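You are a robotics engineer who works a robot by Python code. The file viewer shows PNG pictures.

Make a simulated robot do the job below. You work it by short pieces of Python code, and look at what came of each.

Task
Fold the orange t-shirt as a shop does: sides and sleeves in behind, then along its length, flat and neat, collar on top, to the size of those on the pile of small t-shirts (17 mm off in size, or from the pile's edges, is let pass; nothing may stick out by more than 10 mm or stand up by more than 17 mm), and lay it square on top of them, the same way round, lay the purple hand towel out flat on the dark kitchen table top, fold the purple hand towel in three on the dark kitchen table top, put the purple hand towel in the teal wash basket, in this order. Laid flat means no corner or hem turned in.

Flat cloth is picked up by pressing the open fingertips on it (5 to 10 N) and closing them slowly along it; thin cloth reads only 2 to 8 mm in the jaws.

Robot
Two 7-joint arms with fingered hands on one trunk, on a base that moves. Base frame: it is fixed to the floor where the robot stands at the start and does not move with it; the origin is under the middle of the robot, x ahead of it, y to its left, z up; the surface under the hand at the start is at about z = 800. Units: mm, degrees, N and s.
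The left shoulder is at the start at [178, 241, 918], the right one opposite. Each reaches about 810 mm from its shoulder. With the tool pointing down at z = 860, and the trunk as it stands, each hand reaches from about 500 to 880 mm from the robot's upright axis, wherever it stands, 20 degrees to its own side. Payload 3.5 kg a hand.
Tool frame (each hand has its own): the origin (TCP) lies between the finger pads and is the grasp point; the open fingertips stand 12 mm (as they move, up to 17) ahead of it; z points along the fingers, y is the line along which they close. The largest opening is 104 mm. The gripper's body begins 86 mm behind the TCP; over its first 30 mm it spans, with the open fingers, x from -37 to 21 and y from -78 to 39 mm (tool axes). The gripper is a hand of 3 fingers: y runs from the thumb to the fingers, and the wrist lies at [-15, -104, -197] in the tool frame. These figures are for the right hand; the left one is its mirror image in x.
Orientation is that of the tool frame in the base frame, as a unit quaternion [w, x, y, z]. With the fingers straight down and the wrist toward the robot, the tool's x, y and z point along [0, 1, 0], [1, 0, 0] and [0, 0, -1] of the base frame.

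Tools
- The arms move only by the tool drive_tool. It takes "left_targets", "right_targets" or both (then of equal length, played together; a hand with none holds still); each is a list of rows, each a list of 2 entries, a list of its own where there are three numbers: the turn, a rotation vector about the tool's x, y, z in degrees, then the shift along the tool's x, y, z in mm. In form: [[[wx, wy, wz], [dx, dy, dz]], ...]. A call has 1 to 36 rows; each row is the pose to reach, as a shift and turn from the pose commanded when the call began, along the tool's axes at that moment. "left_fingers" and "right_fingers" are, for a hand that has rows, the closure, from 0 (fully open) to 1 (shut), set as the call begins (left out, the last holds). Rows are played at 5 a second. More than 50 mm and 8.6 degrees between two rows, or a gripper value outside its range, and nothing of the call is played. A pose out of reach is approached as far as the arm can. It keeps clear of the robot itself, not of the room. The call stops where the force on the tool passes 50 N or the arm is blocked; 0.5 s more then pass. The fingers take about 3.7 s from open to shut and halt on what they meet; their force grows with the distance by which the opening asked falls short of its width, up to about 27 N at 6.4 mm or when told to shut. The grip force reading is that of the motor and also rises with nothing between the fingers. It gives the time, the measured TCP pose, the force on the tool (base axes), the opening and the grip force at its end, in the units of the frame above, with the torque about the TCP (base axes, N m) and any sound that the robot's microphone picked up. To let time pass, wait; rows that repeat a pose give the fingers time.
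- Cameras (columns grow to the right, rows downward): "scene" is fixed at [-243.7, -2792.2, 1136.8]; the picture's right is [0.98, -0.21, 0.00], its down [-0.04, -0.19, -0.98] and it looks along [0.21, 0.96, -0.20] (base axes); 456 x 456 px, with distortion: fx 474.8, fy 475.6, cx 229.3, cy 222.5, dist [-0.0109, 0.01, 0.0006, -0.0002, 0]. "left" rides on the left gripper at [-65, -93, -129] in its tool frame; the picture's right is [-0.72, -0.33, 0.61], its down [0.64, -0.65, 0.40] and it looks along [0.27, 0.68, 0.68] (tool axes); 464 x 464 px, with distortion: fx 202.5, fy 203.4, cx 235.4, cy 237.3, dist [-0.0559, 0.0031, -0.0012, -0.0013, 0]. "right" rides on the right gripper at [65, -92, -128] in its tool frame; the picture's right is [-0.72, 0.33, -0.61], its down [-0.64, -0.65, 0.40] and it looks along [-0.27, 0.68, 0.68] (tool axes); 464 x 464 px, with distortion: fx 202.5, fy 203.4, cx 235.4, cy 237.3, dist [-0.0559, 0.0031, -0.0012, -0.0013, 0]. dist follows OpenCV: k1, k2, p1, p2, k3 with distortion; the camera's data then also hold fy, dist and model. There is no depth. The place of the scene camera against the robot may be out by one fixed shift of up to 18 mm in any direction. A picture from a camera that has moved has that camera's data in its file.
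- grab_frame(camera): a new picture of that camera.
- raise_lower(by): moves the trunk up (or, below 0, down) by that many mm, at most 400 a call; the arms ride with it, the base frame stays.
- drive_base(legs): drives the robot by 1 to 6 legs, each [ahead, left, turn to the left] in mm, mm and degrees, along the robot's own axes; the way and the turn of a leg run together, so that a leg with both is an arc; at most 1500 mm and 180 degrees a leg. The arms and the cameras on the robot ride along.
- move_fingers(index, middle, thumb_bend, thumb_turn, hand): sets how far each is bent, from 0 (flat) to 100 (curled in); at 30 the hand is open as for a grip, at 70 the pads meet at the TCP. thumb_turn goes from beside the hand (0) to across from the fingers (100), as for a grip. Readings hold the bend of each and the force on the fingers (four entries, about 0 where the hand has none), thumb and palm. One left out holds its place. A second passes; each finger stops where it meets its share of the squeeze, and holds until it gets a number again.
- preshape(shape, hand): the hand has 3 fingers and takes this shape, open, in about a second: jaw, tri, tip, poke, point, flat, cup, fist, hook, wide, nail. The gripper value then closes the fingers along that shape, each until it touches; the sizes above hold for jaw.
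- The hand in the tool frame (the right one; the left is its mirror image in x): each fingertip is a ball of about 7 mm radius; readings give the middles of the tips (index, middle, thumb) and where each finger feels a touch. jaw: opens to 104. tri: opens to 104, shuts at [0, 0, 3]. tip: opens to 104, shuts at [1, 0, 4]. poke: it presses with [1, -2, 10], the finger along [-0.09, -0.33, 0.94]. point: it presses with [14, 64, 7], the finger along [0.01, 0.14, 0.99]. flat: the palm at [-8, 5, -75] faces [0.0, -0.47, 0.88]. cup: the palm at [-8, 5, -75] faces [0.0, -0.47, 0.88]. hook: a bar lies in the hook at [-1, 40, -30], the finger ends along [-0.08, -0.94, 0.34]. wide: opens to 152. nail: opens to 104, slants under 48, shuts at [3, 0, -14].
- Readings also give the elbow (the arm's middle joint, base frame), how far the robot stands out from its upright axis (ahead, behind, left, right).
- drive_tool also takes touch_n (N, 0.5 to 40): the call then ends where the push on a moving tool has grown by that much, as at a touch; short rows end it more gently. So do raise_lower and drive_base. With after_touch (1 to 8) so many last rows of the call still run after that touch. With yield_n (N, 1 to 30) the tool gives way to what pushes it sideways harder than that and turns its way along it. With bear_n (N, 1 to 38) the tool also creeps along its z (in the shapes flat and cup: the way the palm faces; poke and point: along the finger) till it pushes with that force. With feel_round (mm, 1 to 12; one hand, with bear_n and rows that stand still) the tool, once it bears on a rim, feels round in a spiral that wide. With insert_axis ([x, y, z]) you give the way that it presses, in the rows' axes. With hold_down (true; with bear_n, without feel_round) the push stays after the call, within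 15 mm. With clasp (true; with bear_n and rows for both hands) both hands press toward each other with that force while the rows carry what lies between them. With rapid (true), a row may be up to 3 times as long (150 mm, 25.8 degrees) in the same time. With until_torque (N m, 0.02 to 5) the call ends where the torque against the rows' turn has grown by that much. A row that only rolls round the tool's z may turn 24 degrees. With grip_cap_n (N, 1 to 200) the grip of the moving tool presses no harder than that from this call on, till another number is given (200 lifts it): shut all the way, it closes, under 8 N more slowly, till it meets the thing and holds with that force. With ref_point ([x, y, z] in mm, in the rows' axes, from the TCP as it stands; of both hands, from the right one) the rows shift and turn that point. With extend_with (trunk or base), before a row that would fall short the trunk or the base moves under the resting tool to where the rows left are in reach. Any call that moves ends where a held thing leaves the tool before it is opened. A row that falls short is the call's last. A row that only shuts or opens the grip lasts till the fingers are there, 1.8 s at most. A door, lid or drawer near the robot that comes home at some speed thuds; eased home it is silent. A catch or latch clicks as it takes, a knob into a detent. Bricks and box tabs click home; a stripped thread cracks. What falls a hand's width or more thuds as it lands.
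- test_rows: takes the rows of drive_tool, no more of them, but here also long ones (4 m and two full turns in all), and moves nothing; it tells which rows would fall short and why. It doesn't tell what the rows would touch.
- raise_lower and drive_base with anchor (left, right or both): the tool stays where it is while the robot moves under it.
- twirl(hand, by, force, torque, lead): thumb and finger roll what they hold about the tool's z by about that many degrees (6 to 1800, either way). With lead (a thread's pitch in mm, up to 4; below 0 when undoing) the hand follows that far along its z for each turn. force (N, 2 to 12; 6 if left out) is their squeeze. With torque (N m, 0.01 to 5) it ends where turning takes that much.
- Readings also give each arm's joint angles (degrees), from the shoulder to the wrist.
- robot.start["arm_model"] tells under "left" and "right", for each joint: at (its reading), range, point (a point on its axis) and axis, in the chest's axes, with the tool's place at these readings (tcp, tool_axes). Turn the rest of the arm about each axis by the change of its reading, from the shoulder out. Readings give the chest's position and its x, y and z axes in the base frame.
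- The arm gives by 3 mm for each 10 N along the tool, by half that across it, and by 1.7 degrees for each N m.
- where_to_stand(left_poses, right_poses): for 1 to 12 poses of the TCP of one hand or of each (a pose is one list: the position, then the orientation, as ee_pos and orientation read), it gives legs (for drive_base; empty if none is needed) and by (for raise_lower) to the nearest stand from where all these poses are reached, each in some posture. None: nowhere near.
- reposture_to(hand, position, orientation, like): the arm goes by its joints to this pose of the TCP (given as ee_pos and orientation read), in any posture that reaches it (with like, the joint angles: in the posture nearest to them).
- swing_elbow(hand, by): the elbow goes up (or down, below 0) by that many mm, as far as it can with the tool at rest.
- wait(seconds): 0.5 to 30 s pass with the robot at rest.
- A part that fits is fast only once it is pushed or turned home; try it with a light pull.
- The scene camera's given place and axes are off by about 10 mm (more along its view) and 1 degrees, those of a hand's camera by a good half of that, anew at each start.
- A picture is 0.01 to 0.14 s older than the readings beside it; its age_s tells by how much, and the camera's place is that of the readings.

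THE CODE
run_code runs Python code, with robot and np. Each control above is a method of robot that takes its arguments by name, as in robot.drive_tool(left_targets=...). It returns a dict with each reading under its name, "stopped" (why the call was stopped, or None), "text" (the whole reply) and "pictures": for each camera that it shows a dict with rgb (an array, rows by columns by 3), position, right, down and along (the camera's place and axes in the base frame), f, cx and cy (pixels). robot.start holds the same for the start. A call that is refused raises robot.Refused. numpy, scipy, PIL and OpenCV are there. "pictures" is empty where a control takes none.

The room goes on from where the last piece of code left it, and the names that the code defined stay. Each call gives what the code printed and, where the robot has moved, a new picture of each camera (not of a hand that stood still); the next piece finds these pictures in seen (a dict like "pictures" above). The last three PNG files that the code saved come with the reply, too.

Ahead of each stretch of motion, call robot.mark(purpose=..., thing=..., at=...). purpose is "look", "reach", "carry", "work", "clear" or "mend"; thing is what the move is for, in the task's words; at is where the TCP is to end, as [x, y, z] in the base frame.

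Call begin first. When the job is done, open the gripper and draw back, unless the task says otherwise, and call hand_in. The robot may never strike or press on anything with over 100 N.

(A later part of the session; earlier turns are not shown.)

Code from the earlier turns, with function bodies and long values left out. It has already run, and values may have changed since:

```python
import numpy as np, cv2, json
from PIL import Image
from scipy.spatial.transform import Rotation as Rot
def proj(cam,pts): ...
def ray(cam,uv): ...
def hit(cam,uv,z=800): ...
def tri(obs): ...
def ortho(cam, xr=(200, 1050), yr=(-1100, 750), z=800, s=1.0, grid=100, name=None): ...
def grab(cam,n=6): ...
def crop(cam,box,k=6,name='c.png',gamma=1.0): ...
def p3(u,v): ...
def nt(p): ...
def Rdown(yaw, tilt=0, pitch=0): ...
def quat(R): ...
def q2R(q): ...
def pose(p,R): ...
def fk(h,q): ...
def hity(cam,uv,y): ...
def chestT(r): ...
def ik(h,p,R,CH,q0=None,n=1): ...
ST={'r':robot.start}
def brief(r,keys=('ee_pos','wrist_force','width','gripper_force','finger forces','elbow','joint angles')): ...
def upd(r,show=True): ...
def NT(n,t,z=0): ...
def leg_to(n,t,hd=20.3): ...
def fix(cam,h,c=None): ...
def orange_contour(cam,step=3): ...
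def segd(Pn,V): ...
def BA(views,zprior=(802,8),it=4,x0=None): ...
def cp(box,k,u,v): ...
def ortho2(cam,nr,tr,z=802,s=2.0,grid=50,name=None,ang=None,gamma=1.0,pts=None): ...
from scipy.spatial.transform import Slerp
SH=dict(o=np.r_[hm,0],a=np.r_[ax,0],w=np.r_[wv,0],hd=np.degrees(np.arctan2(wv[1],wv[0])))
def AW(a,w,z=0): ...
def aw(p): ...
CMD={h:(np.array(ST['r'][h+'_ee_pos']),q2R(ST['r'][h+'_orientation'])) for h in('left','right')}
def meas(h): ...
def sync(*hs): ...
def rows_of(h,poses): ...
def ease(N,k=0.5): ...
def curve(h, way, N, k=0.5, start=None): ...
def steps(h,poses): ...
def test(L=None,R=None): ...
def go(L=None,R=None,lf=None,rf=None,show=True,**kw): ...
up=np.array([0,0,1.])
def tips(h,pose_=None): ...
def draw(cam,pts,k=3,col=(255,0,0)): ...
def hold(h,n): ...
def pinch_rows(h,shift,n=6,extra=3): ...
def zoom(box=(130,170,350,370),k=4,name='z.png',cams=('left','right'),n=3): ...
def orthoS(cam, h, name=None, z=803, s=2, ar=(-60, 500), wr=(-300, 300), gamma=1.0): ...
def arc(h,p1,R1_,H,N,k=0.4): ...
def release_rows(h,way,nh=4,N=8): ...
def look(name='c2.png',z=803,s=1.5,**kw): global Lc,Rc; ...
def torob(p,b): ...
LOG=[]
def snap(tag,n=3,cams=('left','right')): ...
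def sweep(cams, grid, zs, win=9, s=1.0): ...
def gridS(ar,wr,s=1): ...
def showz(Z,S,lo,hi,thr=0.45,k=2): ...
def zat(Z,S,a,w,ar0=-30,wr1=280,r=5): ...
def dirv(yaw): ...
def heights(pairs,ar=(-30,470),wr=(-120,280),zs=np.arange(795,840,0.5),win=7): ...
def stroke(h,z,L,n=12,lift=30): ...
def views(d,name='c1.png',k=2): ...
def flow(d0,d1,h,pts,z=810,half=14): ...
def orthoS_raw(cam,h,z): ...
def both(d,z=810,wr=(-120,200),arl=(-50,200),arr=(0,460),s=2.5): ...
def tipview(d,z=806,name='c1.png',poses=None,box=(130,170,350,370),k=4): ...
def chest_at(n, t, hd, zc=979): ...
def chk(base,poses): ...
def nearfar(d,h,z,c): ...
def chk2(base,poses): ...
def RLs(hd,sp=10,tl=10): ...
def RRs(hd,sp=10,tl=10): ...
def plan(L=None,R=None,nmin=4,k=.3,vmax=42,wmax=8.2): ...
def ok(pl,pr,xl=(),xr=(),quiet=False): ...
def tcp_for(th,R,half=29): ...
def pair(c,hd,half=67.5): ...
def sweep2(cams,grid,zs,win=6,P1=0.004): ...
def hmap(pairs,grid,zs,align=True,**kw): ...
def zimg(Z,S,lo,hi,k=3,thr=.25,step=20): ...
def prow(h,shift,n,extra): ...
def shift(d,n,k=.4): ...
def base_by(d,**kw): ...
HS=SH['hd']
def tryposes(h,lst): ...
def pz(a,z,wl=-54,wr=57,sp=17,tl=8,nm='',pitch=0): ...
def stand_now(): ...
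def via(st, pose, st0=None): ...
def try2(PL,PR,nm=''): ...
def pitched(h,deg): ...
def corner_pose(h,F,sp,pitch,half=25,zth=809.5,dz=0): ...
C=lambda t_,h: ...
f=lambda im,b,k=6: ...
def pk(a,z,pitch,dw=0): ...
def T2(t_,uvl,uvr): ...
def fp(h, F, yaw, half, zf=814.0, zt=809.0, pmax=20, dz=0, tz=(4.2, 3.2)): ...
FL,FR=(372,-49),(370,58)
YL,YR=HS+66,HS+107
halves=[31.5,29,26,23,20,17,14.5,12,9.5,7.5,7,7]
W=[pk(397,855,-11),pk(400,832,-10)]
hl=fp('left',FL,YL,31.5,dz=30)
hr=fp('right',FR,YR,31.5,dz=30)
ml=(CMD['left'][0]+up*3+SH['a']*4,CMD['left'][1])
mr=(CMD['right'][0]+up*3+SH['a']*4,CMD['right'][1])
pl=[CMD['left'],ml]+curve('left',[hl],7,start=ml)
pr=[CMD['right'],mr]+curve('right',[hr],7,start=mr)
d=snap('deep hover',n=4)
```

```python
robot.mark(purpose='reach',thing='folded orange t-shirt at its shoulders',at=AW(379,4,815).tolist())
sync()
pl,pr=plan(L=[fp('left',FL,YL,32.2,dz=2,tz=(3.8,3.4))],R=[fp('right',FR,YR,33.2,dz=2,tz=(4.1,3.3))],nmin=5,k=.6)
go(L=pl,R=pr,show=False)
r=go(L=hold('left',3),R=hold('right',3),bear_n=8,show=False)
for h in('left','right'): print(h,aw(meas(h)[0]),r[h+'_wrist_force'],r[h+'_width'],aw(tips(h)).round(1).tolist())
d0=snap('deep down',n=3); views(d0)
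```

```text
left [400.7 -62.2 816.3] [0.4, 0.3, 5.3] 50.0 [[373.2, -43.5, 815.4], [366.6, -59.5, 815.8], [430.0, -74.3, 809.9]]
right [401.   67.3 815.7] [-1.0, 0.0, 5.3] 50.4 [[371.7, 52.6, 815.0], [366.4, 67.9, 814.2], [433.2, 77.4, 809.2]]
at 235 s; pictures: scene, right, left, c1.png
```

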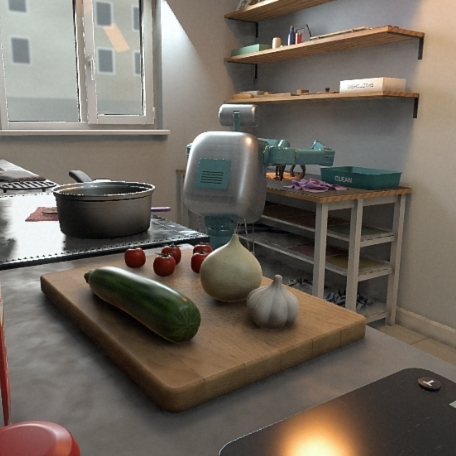

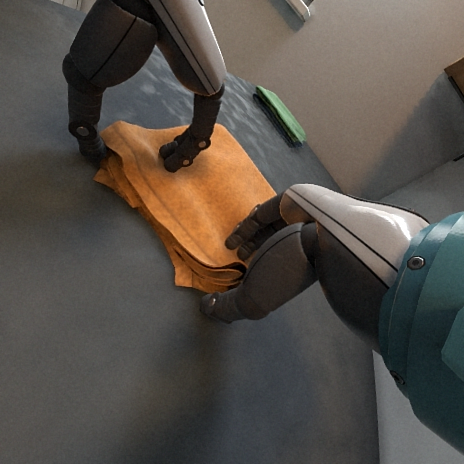

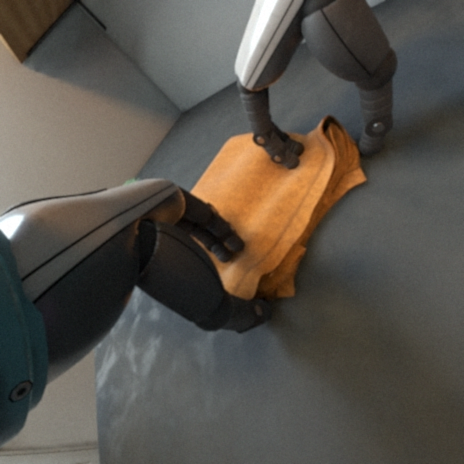

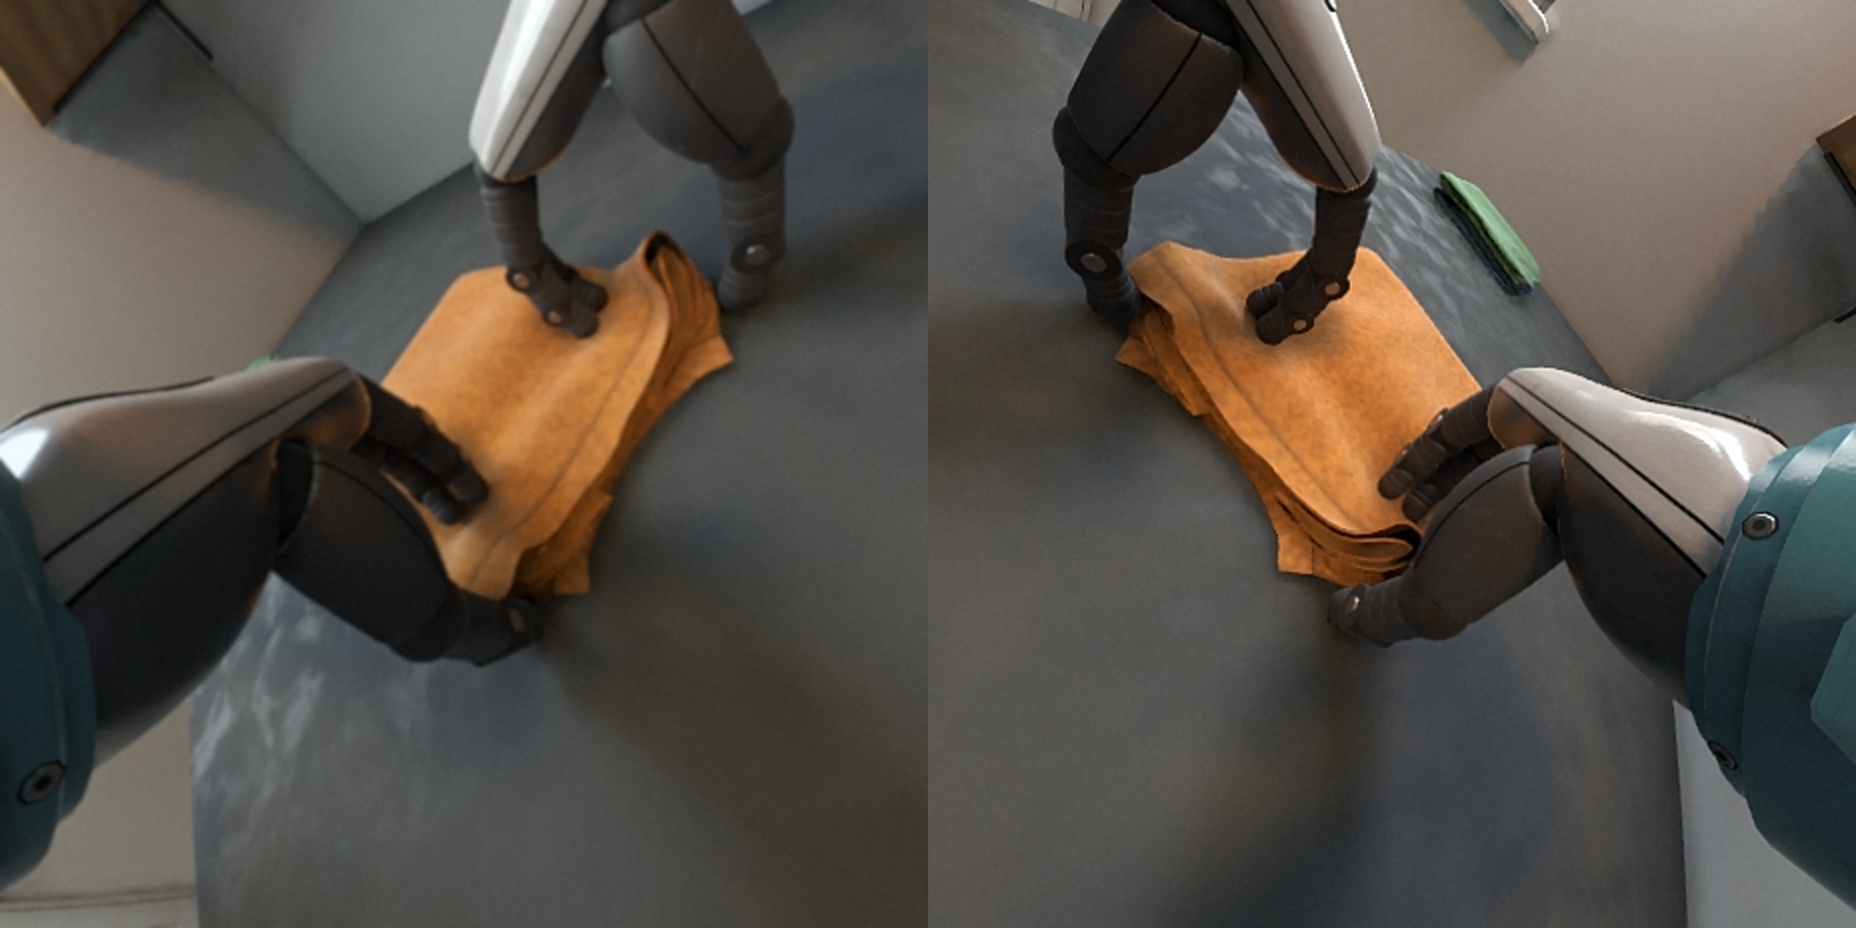

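```python
FL,FR=(371.4,-49.1),(370.1,57.9)
halves=[max(7,32.2-2.8*(i+1)) for i in range(11)]
pl=[fp('left',FL,YL,x,zf=815.2,zt=809.2,dz=-1.2,tz=(3.8,3.4)) for x in halves]; pr=[fp('right',FR,YR,x+.5,zf=814.6,zt=809,dz=-1.0,tz=(4.1,3.3)) for x in halves]
if ok(pl,pr,quiet=True):
    r=go(L=pl,R=pr,lf=1,rf=1)
    for h in('left','right'): print(h,aw(meas(h)[0]),r[h+'_wrist_force'],r[h+'_width'],aw(tips(h)).round(1).tolist())
    d0=snap('deep closed',n=3); views(d0,'c2.png')
    robot.mark(purpose='carry',thing='folded orange t-shirt',at=AW(374,4,865).tolist())
    W=[(CMD[h][0]+up*48-SH['a']*4,Rdown(y,pitch=-12)) for h,y in(('left',YL),('right',YR))]
    pl,pr=plan(L=[W[0]],R=[W[1]],nmin=5)
    if ok(pl,pr,quiet=True): go(L=pl,R=pr); sync()
    d=snap('deep lifted',n=4); views(d)
```

```text
stopped: None t 237.3 base [264.2, -460.9, 50.4] chest [346.7, -362.1, 981.0]
  left ee_pos [703.3, -92.8, 818.3] | wrist_force [1.0, -3.4, 10.9] | width 0.0 | gripper_force 26.8 | finger forces [0.1, 0.0, 0.0, 0.0, 5.8, 0.1] | elbow [453.0, -80.0, 1010.0] | joint angles [120.7, -22.8, -99.1, 73.4, 55.6, -114.0, 121.6]
  right ee_pos [810.4, -56.0, 817.9] | wrist_force [2.0, -2.7, 9.2] | width 0.4 | gripper_force 27.3 | finger forces [0.1, 0.1, 0.0, 0.1, 4.1, 0.0] | elbow [841.0, -448.0, 933.0] | joint angles [99.5, 45.2, -70.4, 77.1, 121.5, -59.8, -53.7]
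  ! left off by [ 0.5 -3.9  3.1]
left [382.5 -53.  818.3] [1.0, -3.4, 10.9] 0.0 [[381.9, -46.0, 815.2], [373.1, -61.2, 815.4], [395.3, -57.8, 810.3]]
right [380.1  60.2 817.9] [2.0, -2.7, 9.2] 0.4 [[378.6, 53.5, 814.6], [373.4, 67.2, 814.3], [393.6, 64.2, 809.3]]
stopped: None t 239.8 base [264.2, -460.9, 50.4] chest [347.8, -360.7, 980.7]
  left ee_pos [702.1, -84.8, 859.8] | wrist_force [0.8, 0.3, 0.2] | width 0.0 | gripper_force 26.9 | finger forces [0.1, 0.0, 0.0, 0.0, 0.1, 0.1] | elbow [442.0, -67.0, 1038.0] | joint angles [125.8, -19.0, -92.8, 72.1, 62.5, -112.9, 115.8]
  right ee_pos [808.6, -49.7, 858.8] | wrist_force [0.2, -0.1, 0.2] | width 0.0 | gripper_force 27.2 | finger forces [0.1, 0.0, 0.0, 0.0, 0.0, 0.0] | elbow [838.0, -425.0, 972.0] | joint angles [109.8, 41.3, -74.9, 74.5, 117.6, -66.4, -45.3]
  ! right off by [-0.1  0.6 -4.1]
at 240 s; pictures: scene, right, left, c2.png, c1.png
```

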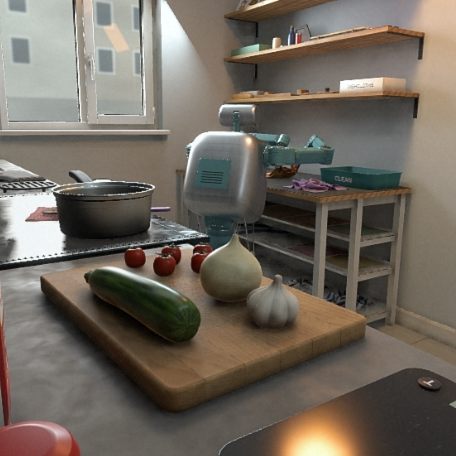

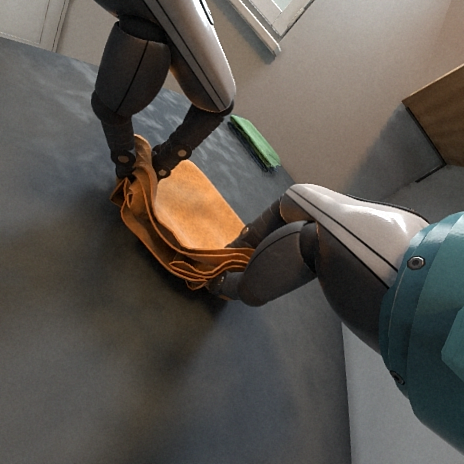

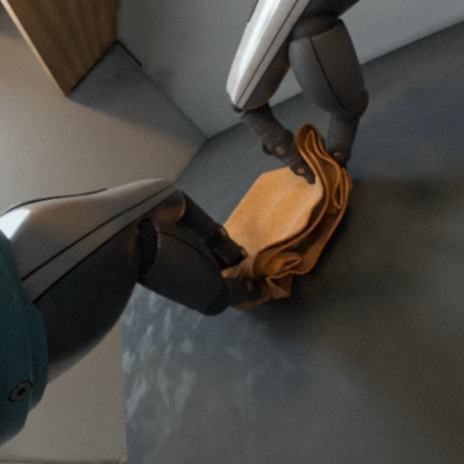

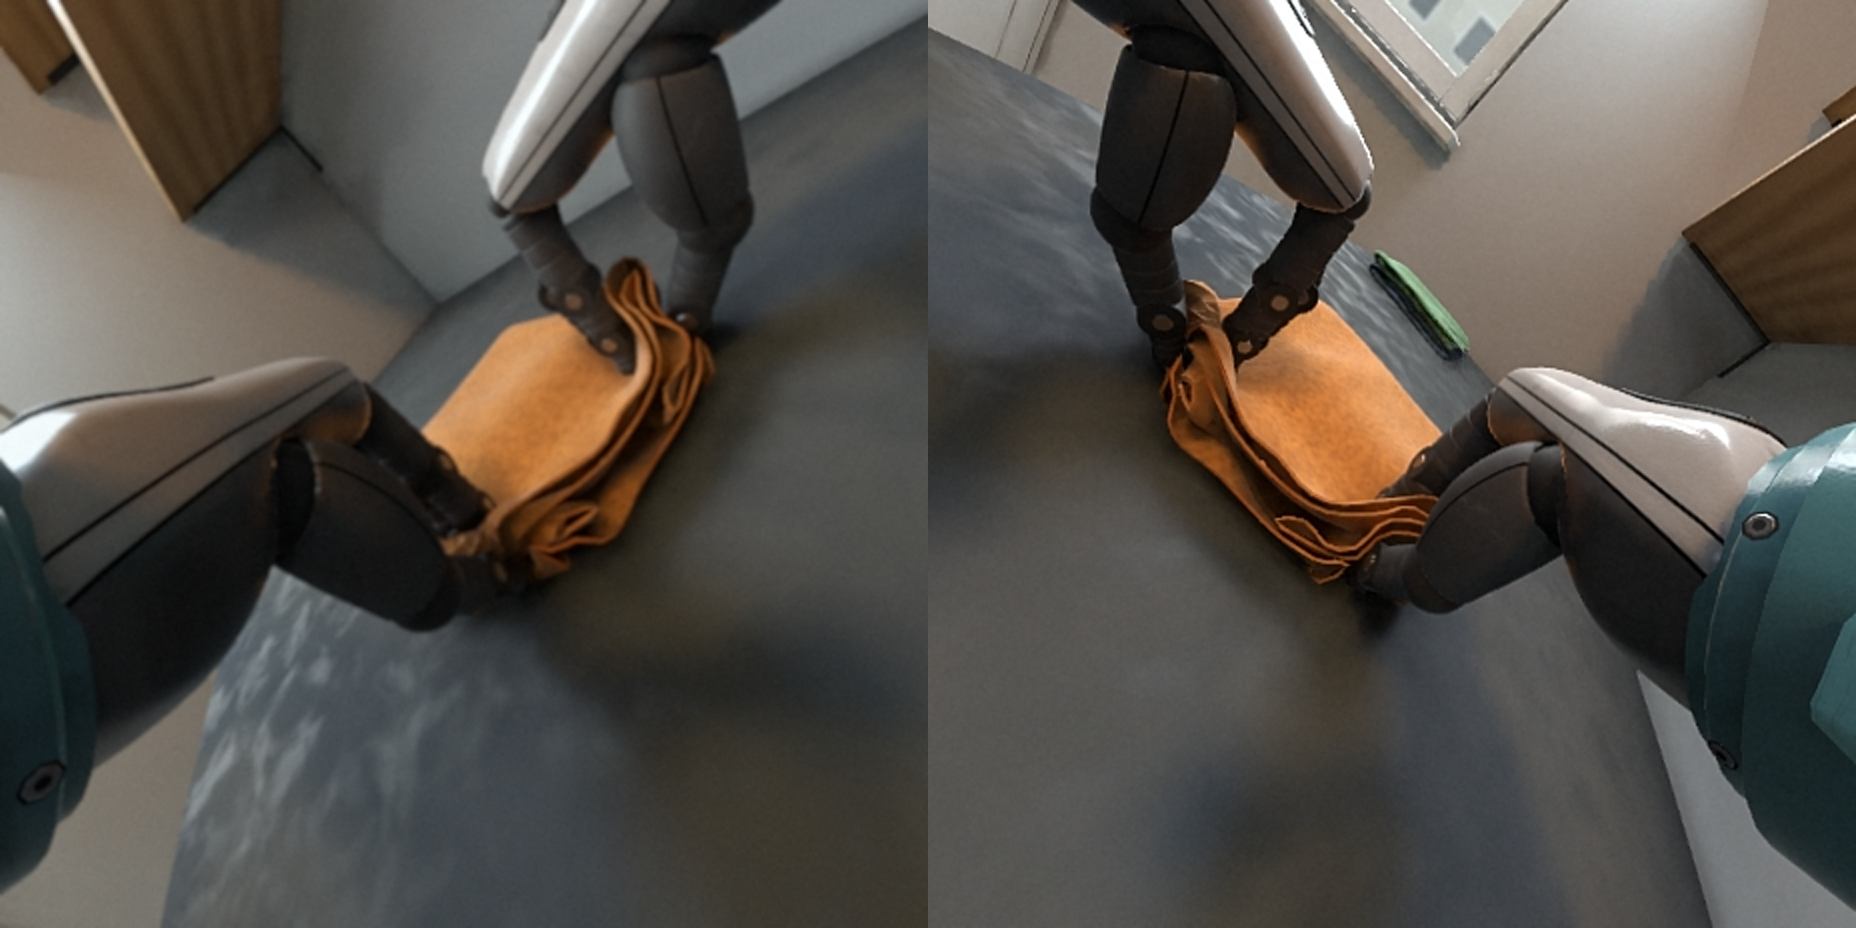

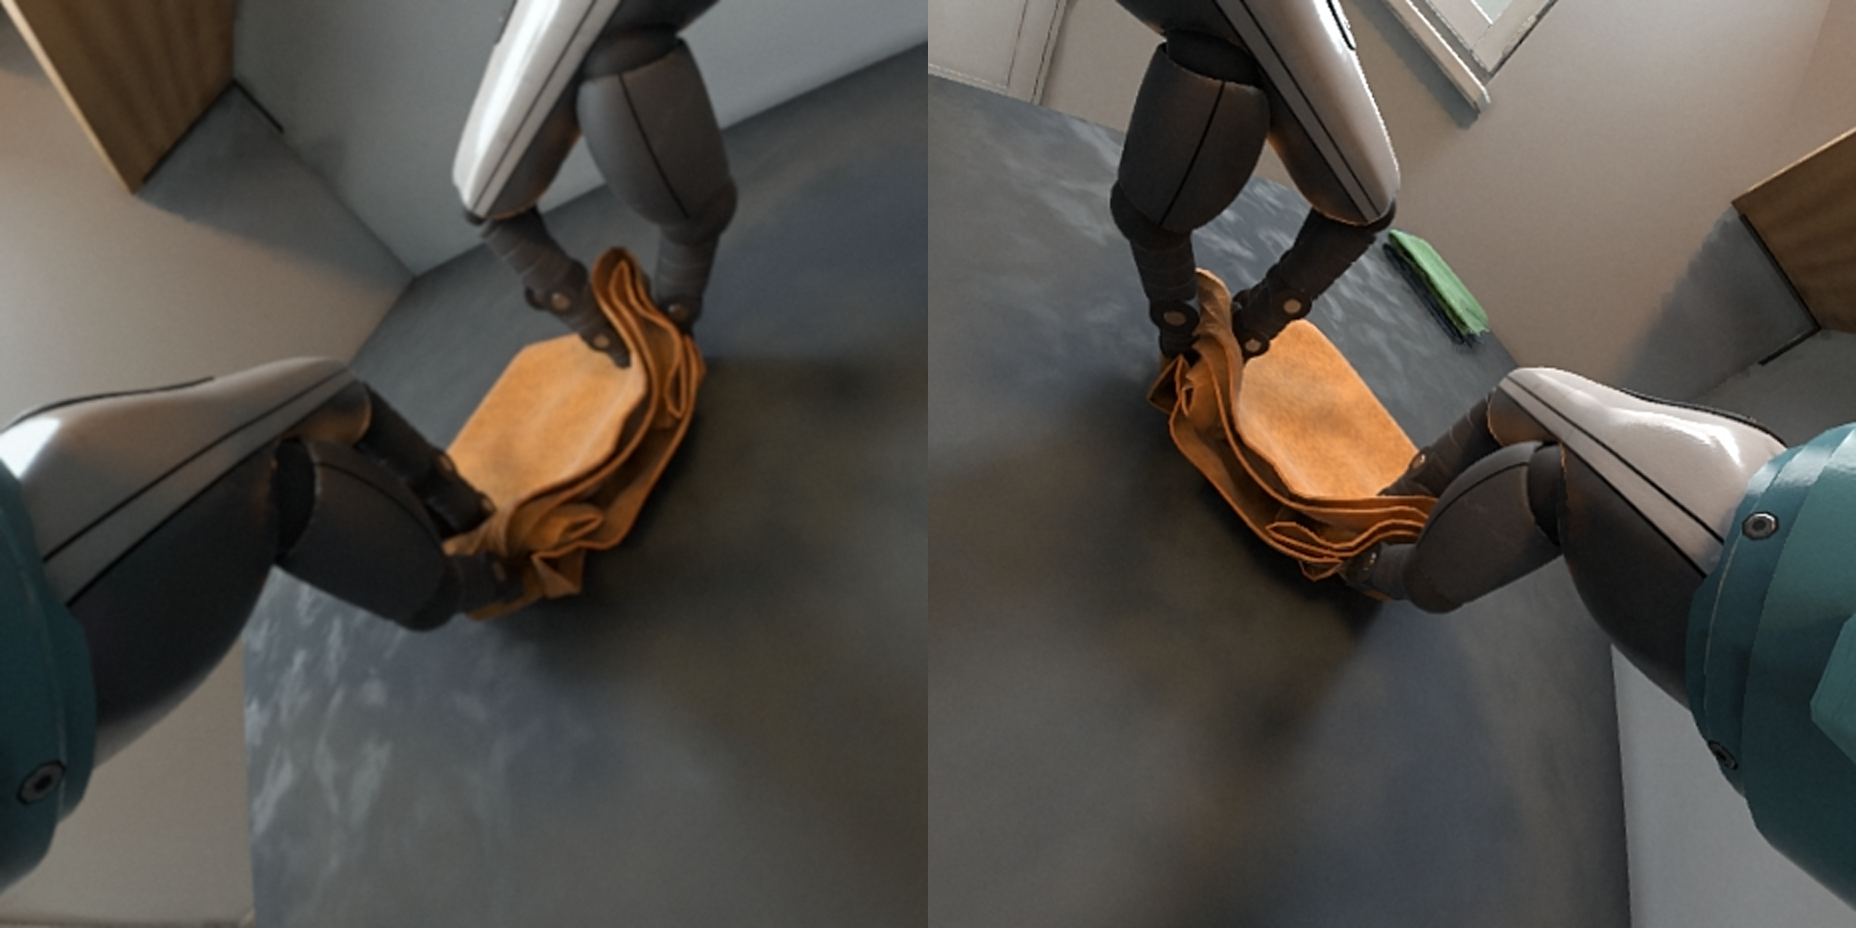

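```python
cM=(meas('left')[0]+meas('right')[0])/2; H0=HS+90
Rz0=Rot.from_euler('z',H0,degrees=True).as_matrix()
REL={h:(Rz0.T@(meas(h)[0]-cM),Rz0.T@meas(h)[1]) for h in('left','right')}
half_=(REL['left'][0][1]-REL['right'][0][1])/2; print(REL['left'][0],REL['right'][0],aw(cM))
REL={'left':(np.array([-1.,half_,0]),REL['left'][1]),'right':(np.array([1.,-half_,0]),REL['right'][1])}
def PAIR(c,hd,phi=0,sp=0):
    # phi>0: wrists swing forward (toward the finger side); sp: extra spread
    M=Rot.from_euler('z',hd,degrees=True).as_matrix()@Rot.from_euler('y',phi,degrees=True).as_matrix()
    return [(c+M@(REL[h][0]+np.array([0,s*sp/2,0])),M@REL[h][1]) for h,s in(('left',1),('right',-1))]
def wrist(h,pose): return pose[0]+pose[1]@np.array([15 if h=='left' else -15,-104,-197.])
def named(nm,P): return [(nm+'L','left')+P[0],(nm+'R','right')+P[1]]
for phi in(0,30,50): print(phi,[nt(wrist(h,p)).round() for h,p in zip(('left','right'),PAIR(NT(622,285,870),21.5,phi))])
for st in[(95,-130,52),(95,-60,48),(95,0,45),(100,50,40)]:
    chk2(st,named('hang',PAIR(NT(462,285,1040),21.5,12)))
    chk2(st,named('end45',PAIR(NT(622,285,870),21.5,45))+named('rel',PAIR(NT(670,285,880),21.5,40)))
```

```text
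[-0.5 56.1  0.5] [  0.5 -56.1  -0.5] [374.    4.3 859.3]
0 [array([ 495.,  408., 1042.]), array([ 494.,  172., 1042.])]
30 [array([ 597.,  410., 1082.]), array([ 598.,  174., 1084.])]
50 [array([ 671.,  412., 1076.]), array([ 672.,  175., 1080.])]
(95, -130, 52) hangL:0(j2 38 j4 88,j6 -108,j7 2,el t 433 z 1004) hangR:0(j2 -10 j4 73,j6 -100,j7 96,el t -79 z 1181)
(95, -130, 52) end45L:30(j2 -4 j4 11,j6 -106,j7 -32,el t 281 z 1027) end45R:0(j2 5 j4 57,j6 -81,j7 71,el t -98 z 1059) relL:53(j2 -3 j4 11,j6 -96,j7 -31,el t 276 z 1031) relR:0(j2 2 j4 47,j6 -83,j7 63,el t -86 z 1055)
(95, -60, 48) hangL:0(j2 38 j4 102,j6 -111,j7 18,el t 493 z 993) hangR:0(j2 -2 j4 88,j6 -95,j7 100,el t -80 z 1206)
(95, -60, 48) end45L:0(j2 5 j4 29,j6 -103,j7 -16,el t 364 z 1019) end45R:0(j2 12 j4 73,j6 -79,j7 74,el t -101 z 1069) relL:19(j2 -4 j4 11,j6 -98,j7 -25,el t 318 z 1033) relR:0(j2 11 j4 64,j6 -81,j7 67,el t -94 z 1066)
(95, 0, 45) hangL:0(j2 34 j4 111,j6 -114,j7 31,el t 534 z 994) hangR:0(j2 5 j4 99,j6 -95,j7 102,el t -76 z 1213)
(95, 0, 45) end45L:0(j2 14 j4 53,j6 -100,j7 2,el t 448 z 1007) end45R:0(j2 19 j4 83,j6 -78,j7 75,el t -102 z 1072) relL:0(j2 2 j4 29,j6 -98,j7 -11,el t 392 z 1024) relR:0(j2 18 j4 75,j6 -80,j7 68,el t -96 z 1068)
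(100, 50, 40) hangL:0(j2 35 j4 119,j6 -115,j7 44,el t 567 z 1005) hangR:0(j2 8 j4 105,j6 -91,j7 101,el t -82 z 1224)
(100, 50, 40) end45L:0(j2 21 j4 70,j6 -102,j7 16,el t 506 z 981) end45R:0(j2 19 j4 88,j6 -77,j7 73,el t -101 z 1076) relL:0(j2 15 j4 56,j6 -96,j7 7,el t 478 z 1006) relR:0(j2 18 j4 80,j6 -80,j7 67,el t -95 z 1071)
at 240 s; pictures: none, as the robot has not moved
```

```python
def ikp(st,h,pose,q0=None):
    e,q,el=ik(h,pose[0],pose[1],chest_at(*st),q0=q0 if q0 is not None else ST['r'][h+'_joint angles'],n=2); return e,q,nt(el)
for hd in(36,42,48):
  for t0 in(-170,-130,-90,-50):
    st=(100,t0,hd); out=[]
    for nm,c,ph in(('hang',NT(462,285,1030),35),('mid',NT(570,285,975),42),('end',NT(622,285,870),45),('rel',NT(675,285,875),25)):
        P=PAIR(c,21.5,ph); eL,qL,elL=ikp(st,'left',P[0]); eR,qR,elR=ikp(st,'right',P[1])
        out.append(f"{nm} L{eL:.0f}(j6 {qL[5]:.0f} t{elL[1]:.0f}) R{eR:.0f}(j2 {qR[1]:.0f})")
    print(st,' | '.join(out))
```

```text
(100, -170, 36) hang L0(j6 -115 t385) R60(j2 -23) | mid L0(j6 -115 t339) R62(j2 -23) | end L0(j6 -107 t309) R60(j2 -23) | rel L0(j6 -85 t337) R53(j2 -23)
(100, -130, 36) hang L0(j6 -115 t427) R29(j2 -23) | mid L0(j6 -115 t385) R32(j2 -23) | end L0(j6 -104 t364) R31(j2 -23) | rel L0(j6 -84 t383) R23(j2 -23)
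(100, -90, 36) hang L0(j6 -115 t465) R0(j2 -22) | mid L0(j6 -113 t425) R3(j2 -23) | end L0(j6 -101 t408) R2(j2 -23) | rel L0(j6 -80 t424) R0(j2 -20)
(100, -50, 36) hang L0(j6 -115 t500) R0(j2 -12) | mid L0(j6 -108 t462) R0(j2 -11) | end L0(j6 -101 t445) R0(j2 -10) | rel L0(j6 -78 t461) R0(j2 -8)
(100, -170, 42) hang L0(j6 -115 t384) R31(j2 -23) | mid L0(j6 -113 t314) R31(j2 -23) | end L9(j6 -105 t264) R29(j2 -23) | rel L0(j6 -88 t305) R21(j2 -23)
(100, -130, 42) hang L0(j6 -115 t425) R0(j2 -23) | mid L0(j6 -111 t369) R3(j2 -23) | end L0(j6 -105 t331) R1(j2 -23) | rel L0(j6 -81 t363) R0(j2 -18)
(100, -90, 42) hang L0(j6 -114 t463) R0(j2 -12) | mid L0(j6 -110 t412) R0(j2 -10) | end L0(j6 -100 t385) R0(j2 -7) | rel L0(j6 -80 t407) R0(j2 -6)
(100, -50, 42) hang L0(j6 -115 t496) R0(j2 -4) | mid L0(j6 -108 t449) R0(j2 -0) | end L0(j6 -99 t426) R0(j2 3) | rel L0(j6 -79 t445) R0(j2 4)
(100, -170, 48) hang L0(j6 -113 t376) R2(j2 -23) | mid L9(j6 -112 t266) R4(j2 -23) | end L28(j6 -103 t261) R2(j2 -23) | rel L12(j6 -89 t264) R0(j2 -16)
(100, -130, 48) hang L0(j6 -113 t418) R0(j2 -12) | mid L0(j6 -111 t333) R0(j2 -8) | end L13(j6 -105 t285) R0(j2 -4) | rel L0(j6 -87 t315) R0(j2 -3)
(100, -90, 48) hang L0(j6 -114 t456) R0(j2 -4) | mid L0(j6 -107 t386) R0(j2 1) | end L0(j6 -105 t322) R0(j2 6) | rel L0(j6 -82 t376) R0(j2 6)
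(100, -50, 48) hang L0(j6 -115 t488) R0(j2 4) | mid L0(j6 -111 t426) R0(j2 10) | end L0(j6 -102 t388) R0(j2 14) | rel L0(j6 -79 t419) R0(j2 15)
at 240 s; pictures: none, as the robot has not moved
```

```python
S3=(98,-105,44)
PH=PAIR(NT(460,285,1052),21.5,15,4)
endL,endR=via(S3,PH[0]),via(S3,PH[1])
cE=(endL[0]+endR[0])/2; print(nt(cE))
way=[PAIR(AW(358,4,915),H0,4,2),PAIR(AW(318,2,978),H0-2,10,4),PAIR(NT(630,-240,1015),92,12,4),PAIR(NT(520,-150,1040),60,14,4),[endL,endR]]
def pair_path(way,N,k=.3):
    # both hands on one time line
    from scipy.interpolate import PchipInterpolator as PC
    Wl=[CMD['left']]+[w[0] for w in way]; Wr=[CMD['right']]+[w[1] for w in way]
    dd=np.zeros(len(way))
    for W in(Wl,Wr):
        P_=np.array([a[0] for a in W]); Rs=Rot.from_matrix([a[1] for a in W])
        dd=np.maximum(dd,np.maximum(np.linalg.norm(np.diff(P_,axis=0),axis=1),np.degrees((Rs[:-1].inv()*Rs[1:]).magnitude())*4))
    u=np.r_[0,np.cumsum(dd)]/dd.sum(); s=np.clip(ease(N,k),0,u[-1]); out=[]
    for W in(Wl,Wr):
        out.append(list(zip(PC(u,np.array([a[0] for a in W]))(s),Slerp(u,Rot.from_matrix([a[1] for a in W]))(s).as_matrix())))
    return out
pl,pr=pair_path(way,24)
print(steps('left',pl),steps('right',pr),[round(float(np.linalg.norm(a[0]-b[0]))) for a,b in zip(pl,pr)])
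robot.mark(purpose='carry',thing='folded orange t-shirt',at=cE.tolist())
if ok(pl,pr):
    go(L=pl,R=pr)
    d=snap('hanging',n=4); views(d)
    sc=grab('scene',6); crop(sc,(170,100,340,210),k=10,name='c3.png')
```

```text
[ 404.2  -96.  1052. ]
(np.float64(26.704671950534728), np.float64(5.318380899658941)) (np.float64(24.55699439703448), np.float64(5.318380899658945)) [113, 113, 114, 115, 116, 117, 116, 116, 116, 116, 116, 115, 116, 116, 116, 116, 116, 115, 115, 115, 115, 116, 116, 116]
every row is in reach
stopped: None t 245.8 base [264.2, -460.9, 50.4] chest [347.8, -360.7, 980.5]
  left ee_pos [384.2, 101.3, 1051.6] | wrist_force [0.2, -0.7, -0.6] | width 0.0 | gripper_force 26.8 | finger forces [0.1, 0.1, 0.0, 0.0, 0.1, 0.0] | elbow [86.0, 85.0, 1056.0] | joint angles [135.8, 59.0, -66.2, 94.0, 115.1, -96.7, 3.6]
  right ee_pos [440.2, -2.7, 1053.1] | wrist_force [0.0, 0.8, -1.0] | width 0.0 | gripper_force 27.0 | finger forces [0.0, 0.0, 0.1, 0.1, 0.1, 0.0] | elbow [577.0, -292.0, 1191.0] | joint angles [162.0, -15.4, -87.6, 65.4, 104.7, -94.5, 88.7]
at 247 s; pictures: scene, right, left, c1.png, c3.png
```

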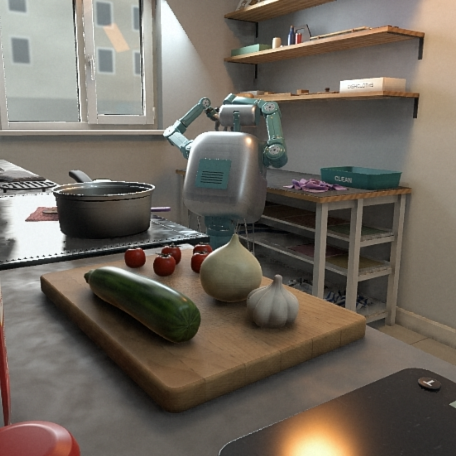

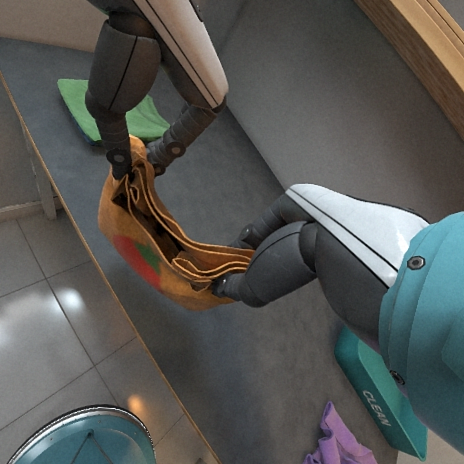

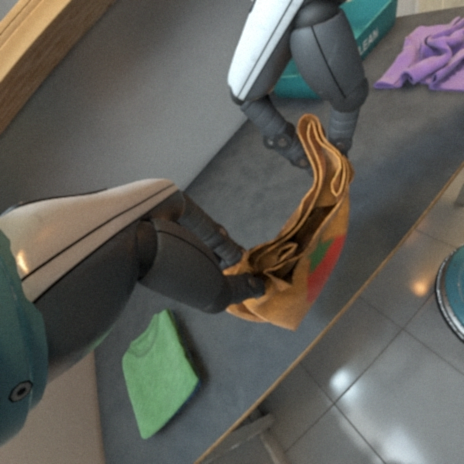

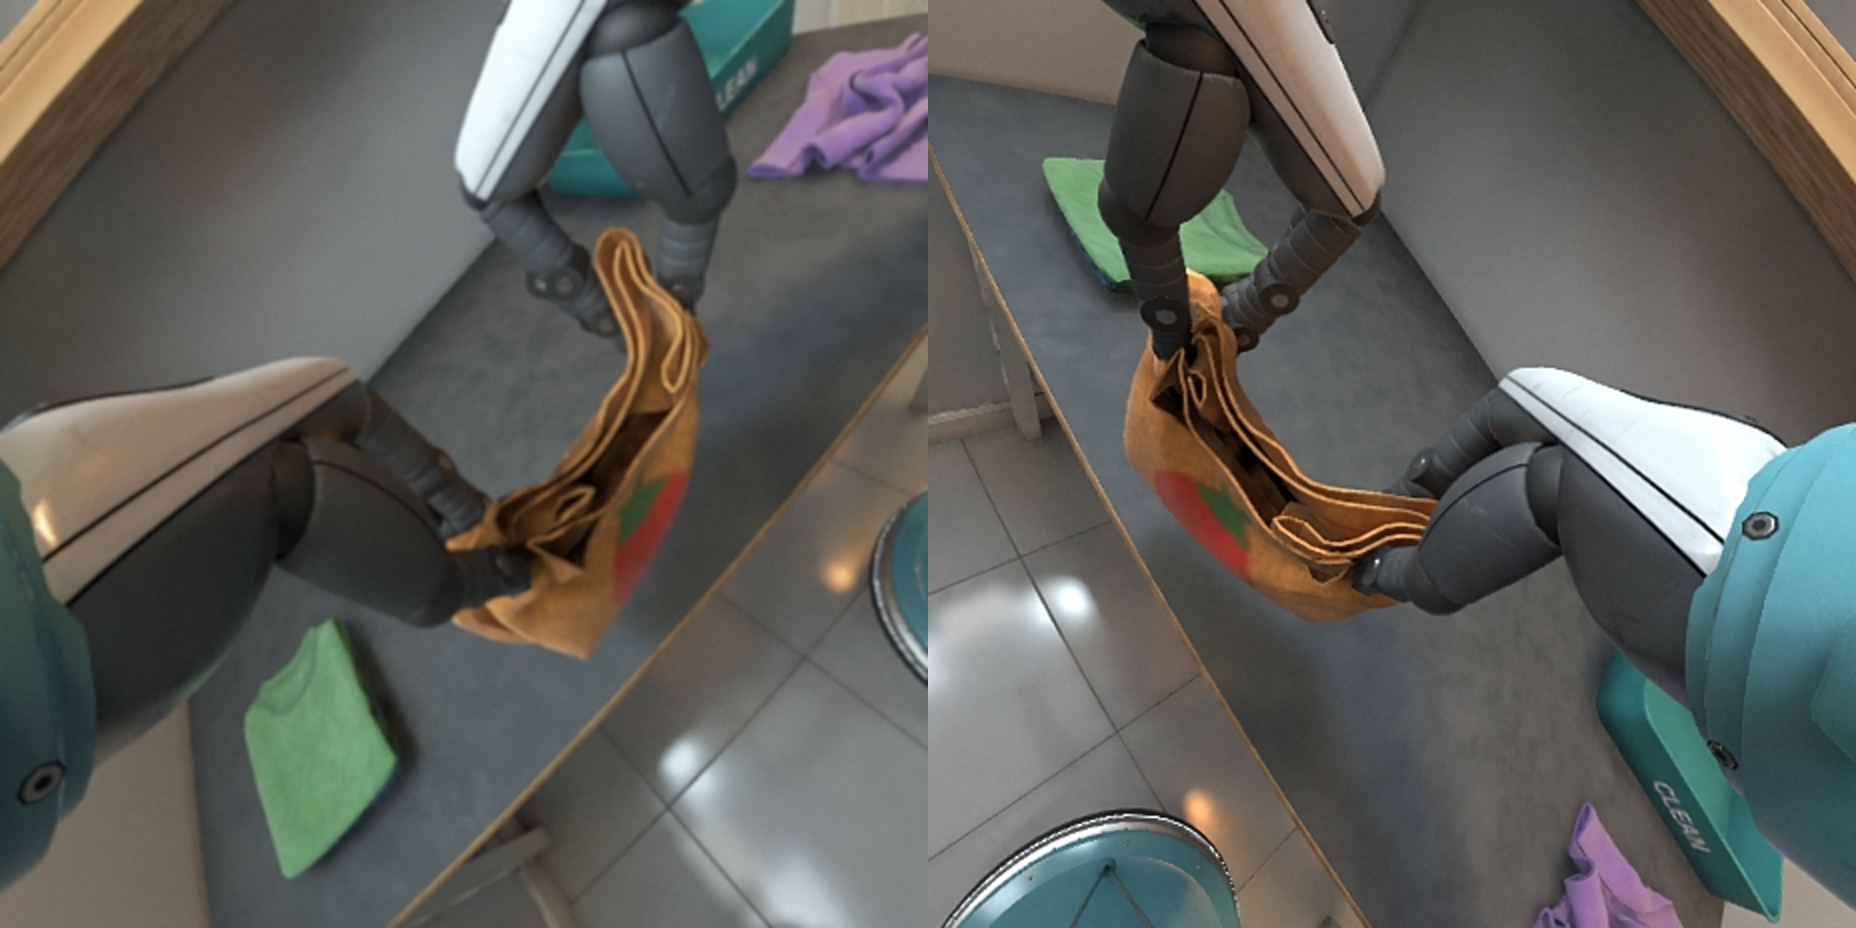

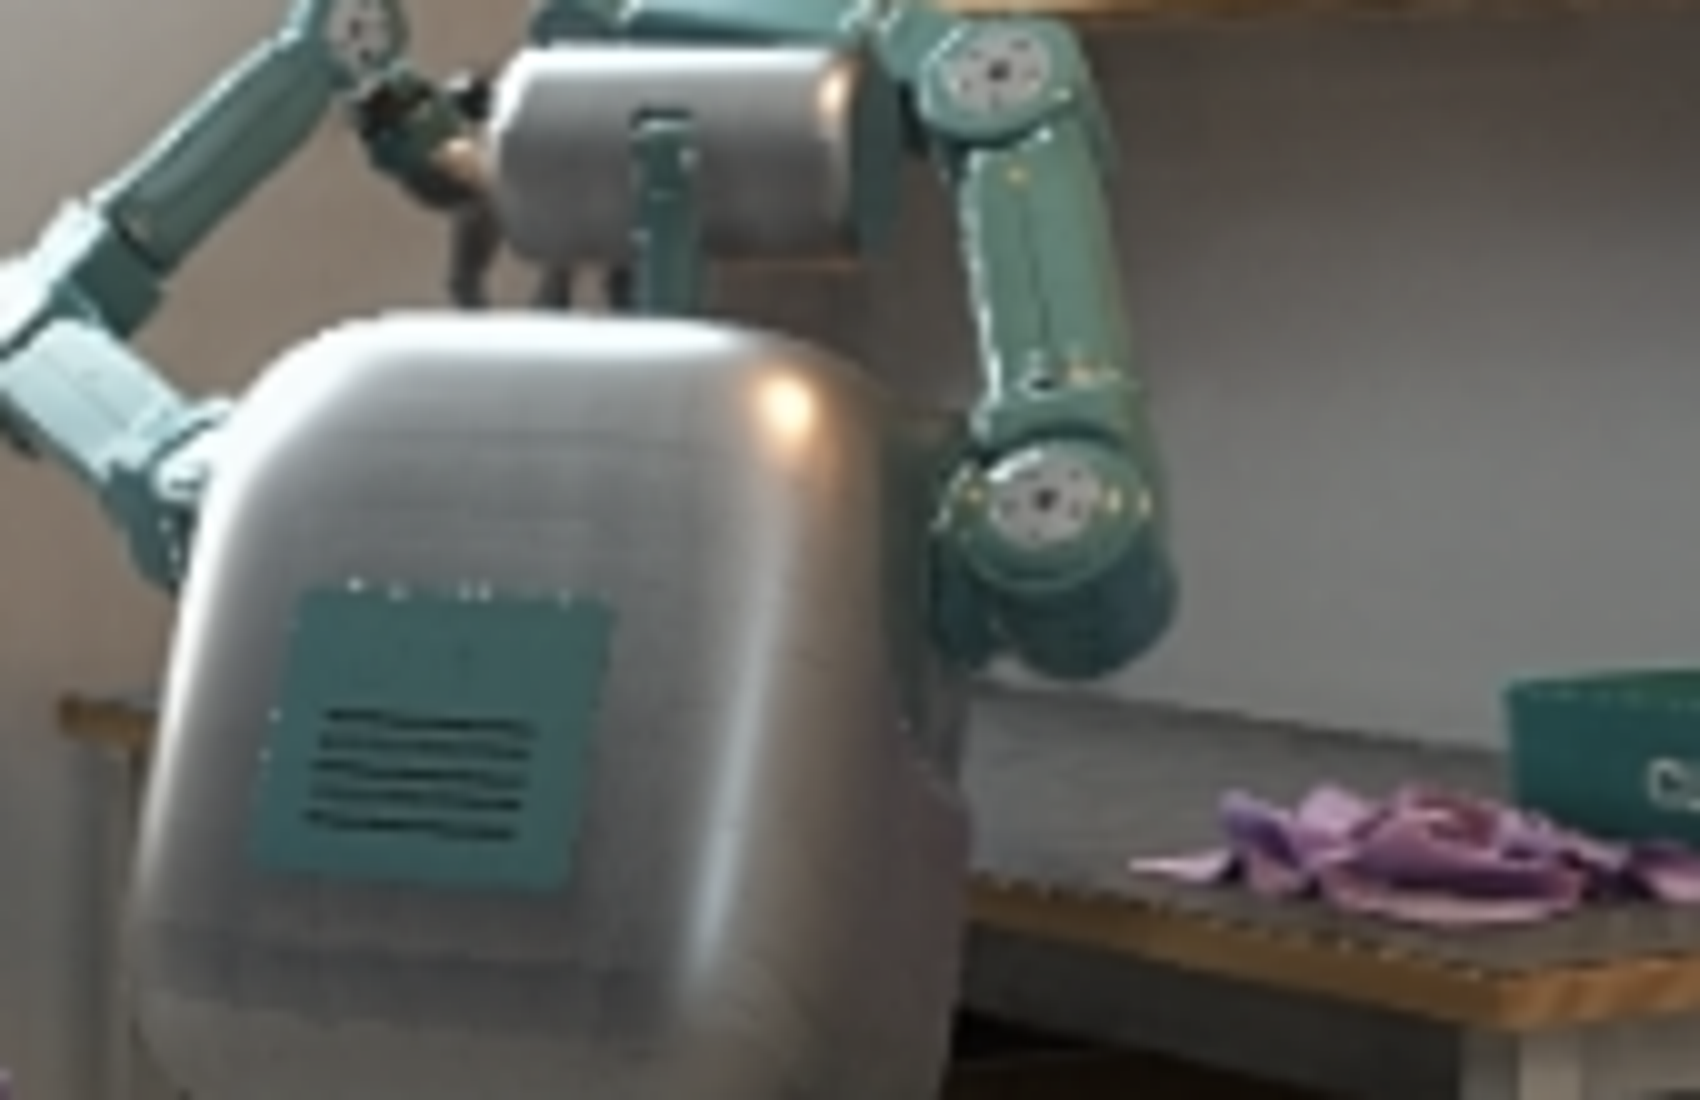

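```python
ims=[ortho2(fix(d[h],h),(420,720),(150,420),z=z,s=3.3,grid=25) for h,z in(('left',828),('right',828))]
Image.fromarray(np.hstack(ims)).save('c1.png')
print(nt(np.array(ST['r']['left_elbow'],float)), nt(via(stand_now(),(np.array(ST['r']['left_elbow'],float),np.eye(3)),S3)[0]))
print({k:v for k,v in ST['r'].items() if 'stand' in k or 'out' in k})
```

```text
[ 110.1   49.9 1056. ] [ 184.1  462.8 1056. ]
{"left joints allow a turn about the tool's z of": [60.0, -100.0], "right joints allow a turn about the tool's z of": [10.0, -130.0], 'stands out': [560.0, 240.0, 560.0, 300.0]}
at 247 s; pictures: c1.png
```

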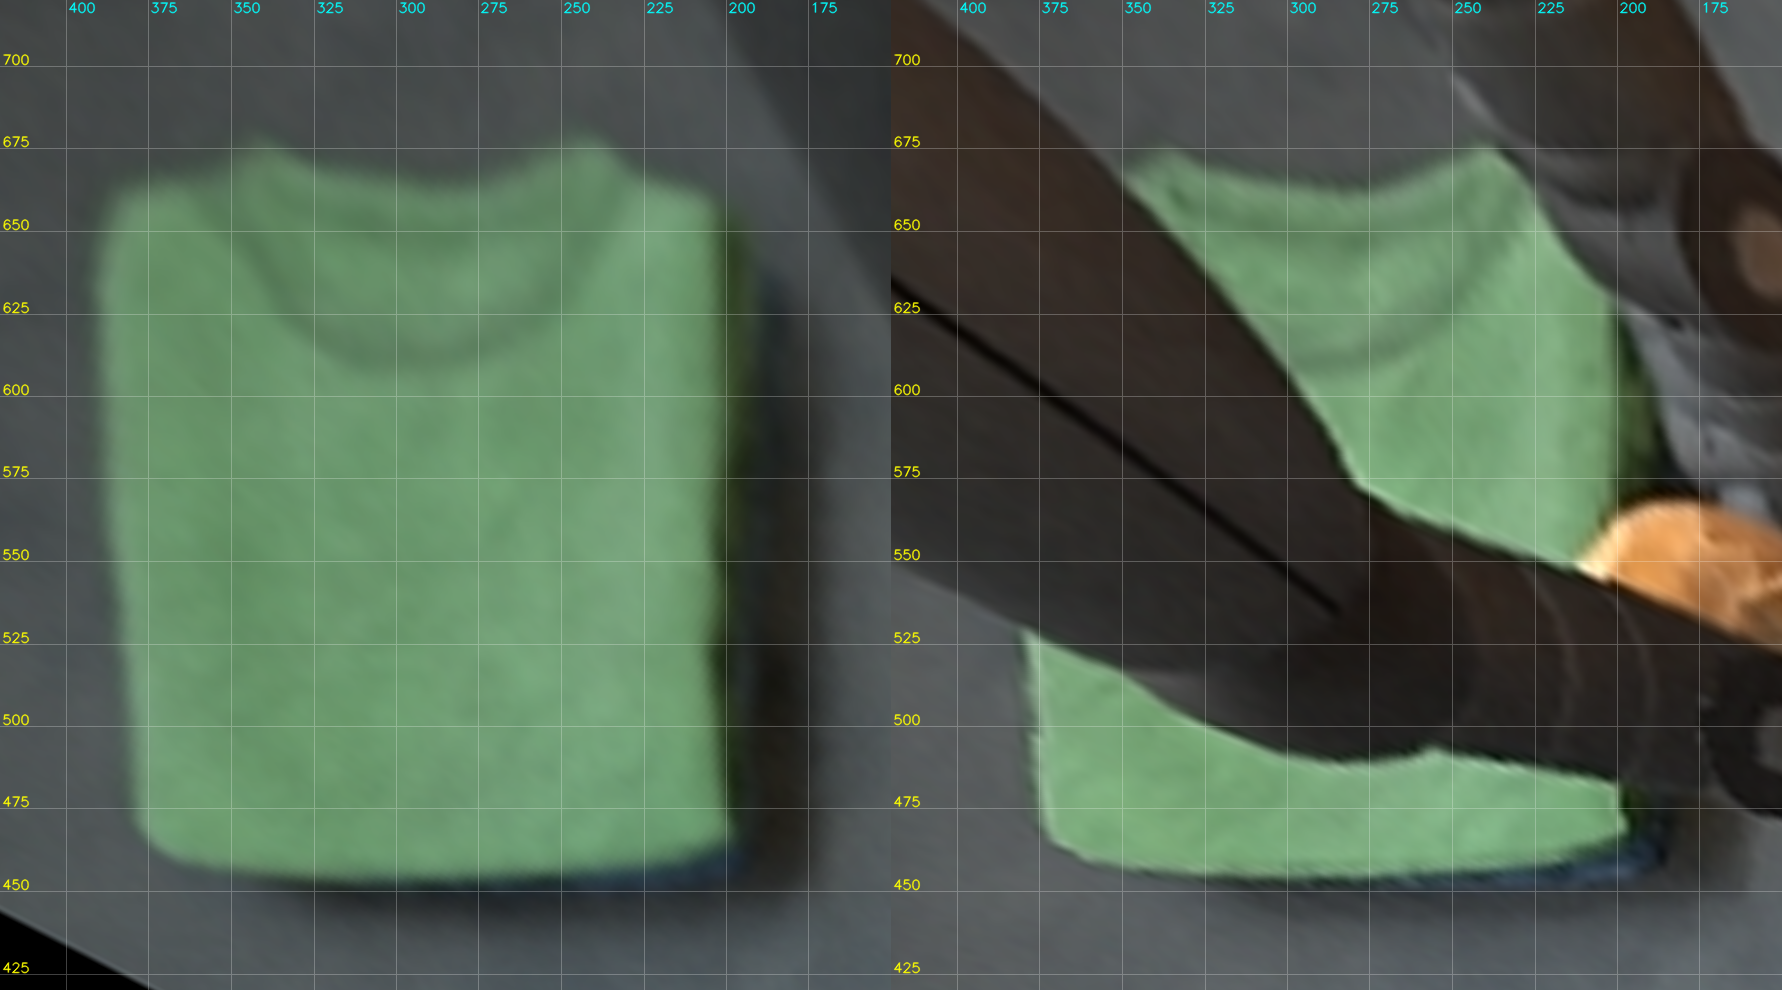

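```python
S3=(98,-119,43.5)
robot.mark(purpose='carry',thing='folded orange t-shirt',at=NT(462,270,1052).tolist())
r=upd(robot.drive_base(legs=[leg_to(*S3)])); sync(); print(stand_now(),nt(meas('left')[0]),nt(meas('right')[0]),nt(np.array(r['left_elbow'],float)))
d=snap('over pile',n=4); views(d)
ims=[ortho2(fix(d[h],h),(380,720),(130,440),z=z,s=2.8,grid=25) for h,z in(('left',830),('right',830))]
Image.fromarray(np.hstack(ims)).save('c2.png')
```

```text
stopped: None t 249.3 base [132.0, -81.2, 43.5] chest [231.2, 11.4, 980.6]
  left ee_pos [322.3, 465.4, 1051.8] | wrist_force [0.6, 0.6, -1.4] | width 0.0 | gripper_force 27.0 | finger forces [0.0, 0.0, 0.0, 0.0, 0.1, 0.1] | elbow [24.0, 485.0, 1055.0] | joint angles [135.7, 59.1, -66.2, 94.2, 115.1, -96.6, 3.6]
  right ee_pos [365.7, 355.7, 1053.2] | wrist_force [0.4, 0.6, -1.1] | width 0.0 | gripper_force 26.9 | finger forces [0.0, 0.0, 0.0, 0.0, 0.1, 0.0] | elbow [466.0, 53.0, 1191.0] | joint angles [162.1, -15.5, -87.6, 65.4, 104.7, -94.5, 88.7]
(np.float64(95.6301644610221), np.float64(-121.95208749815586), 43.5) [ 463.7  324.7 1051.8] [ 466.4  206.7 1053.2] [ 190.8  446.5 1055. ]
at 250 s; pictures: scene, right, left, c1.png, c2.png
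```

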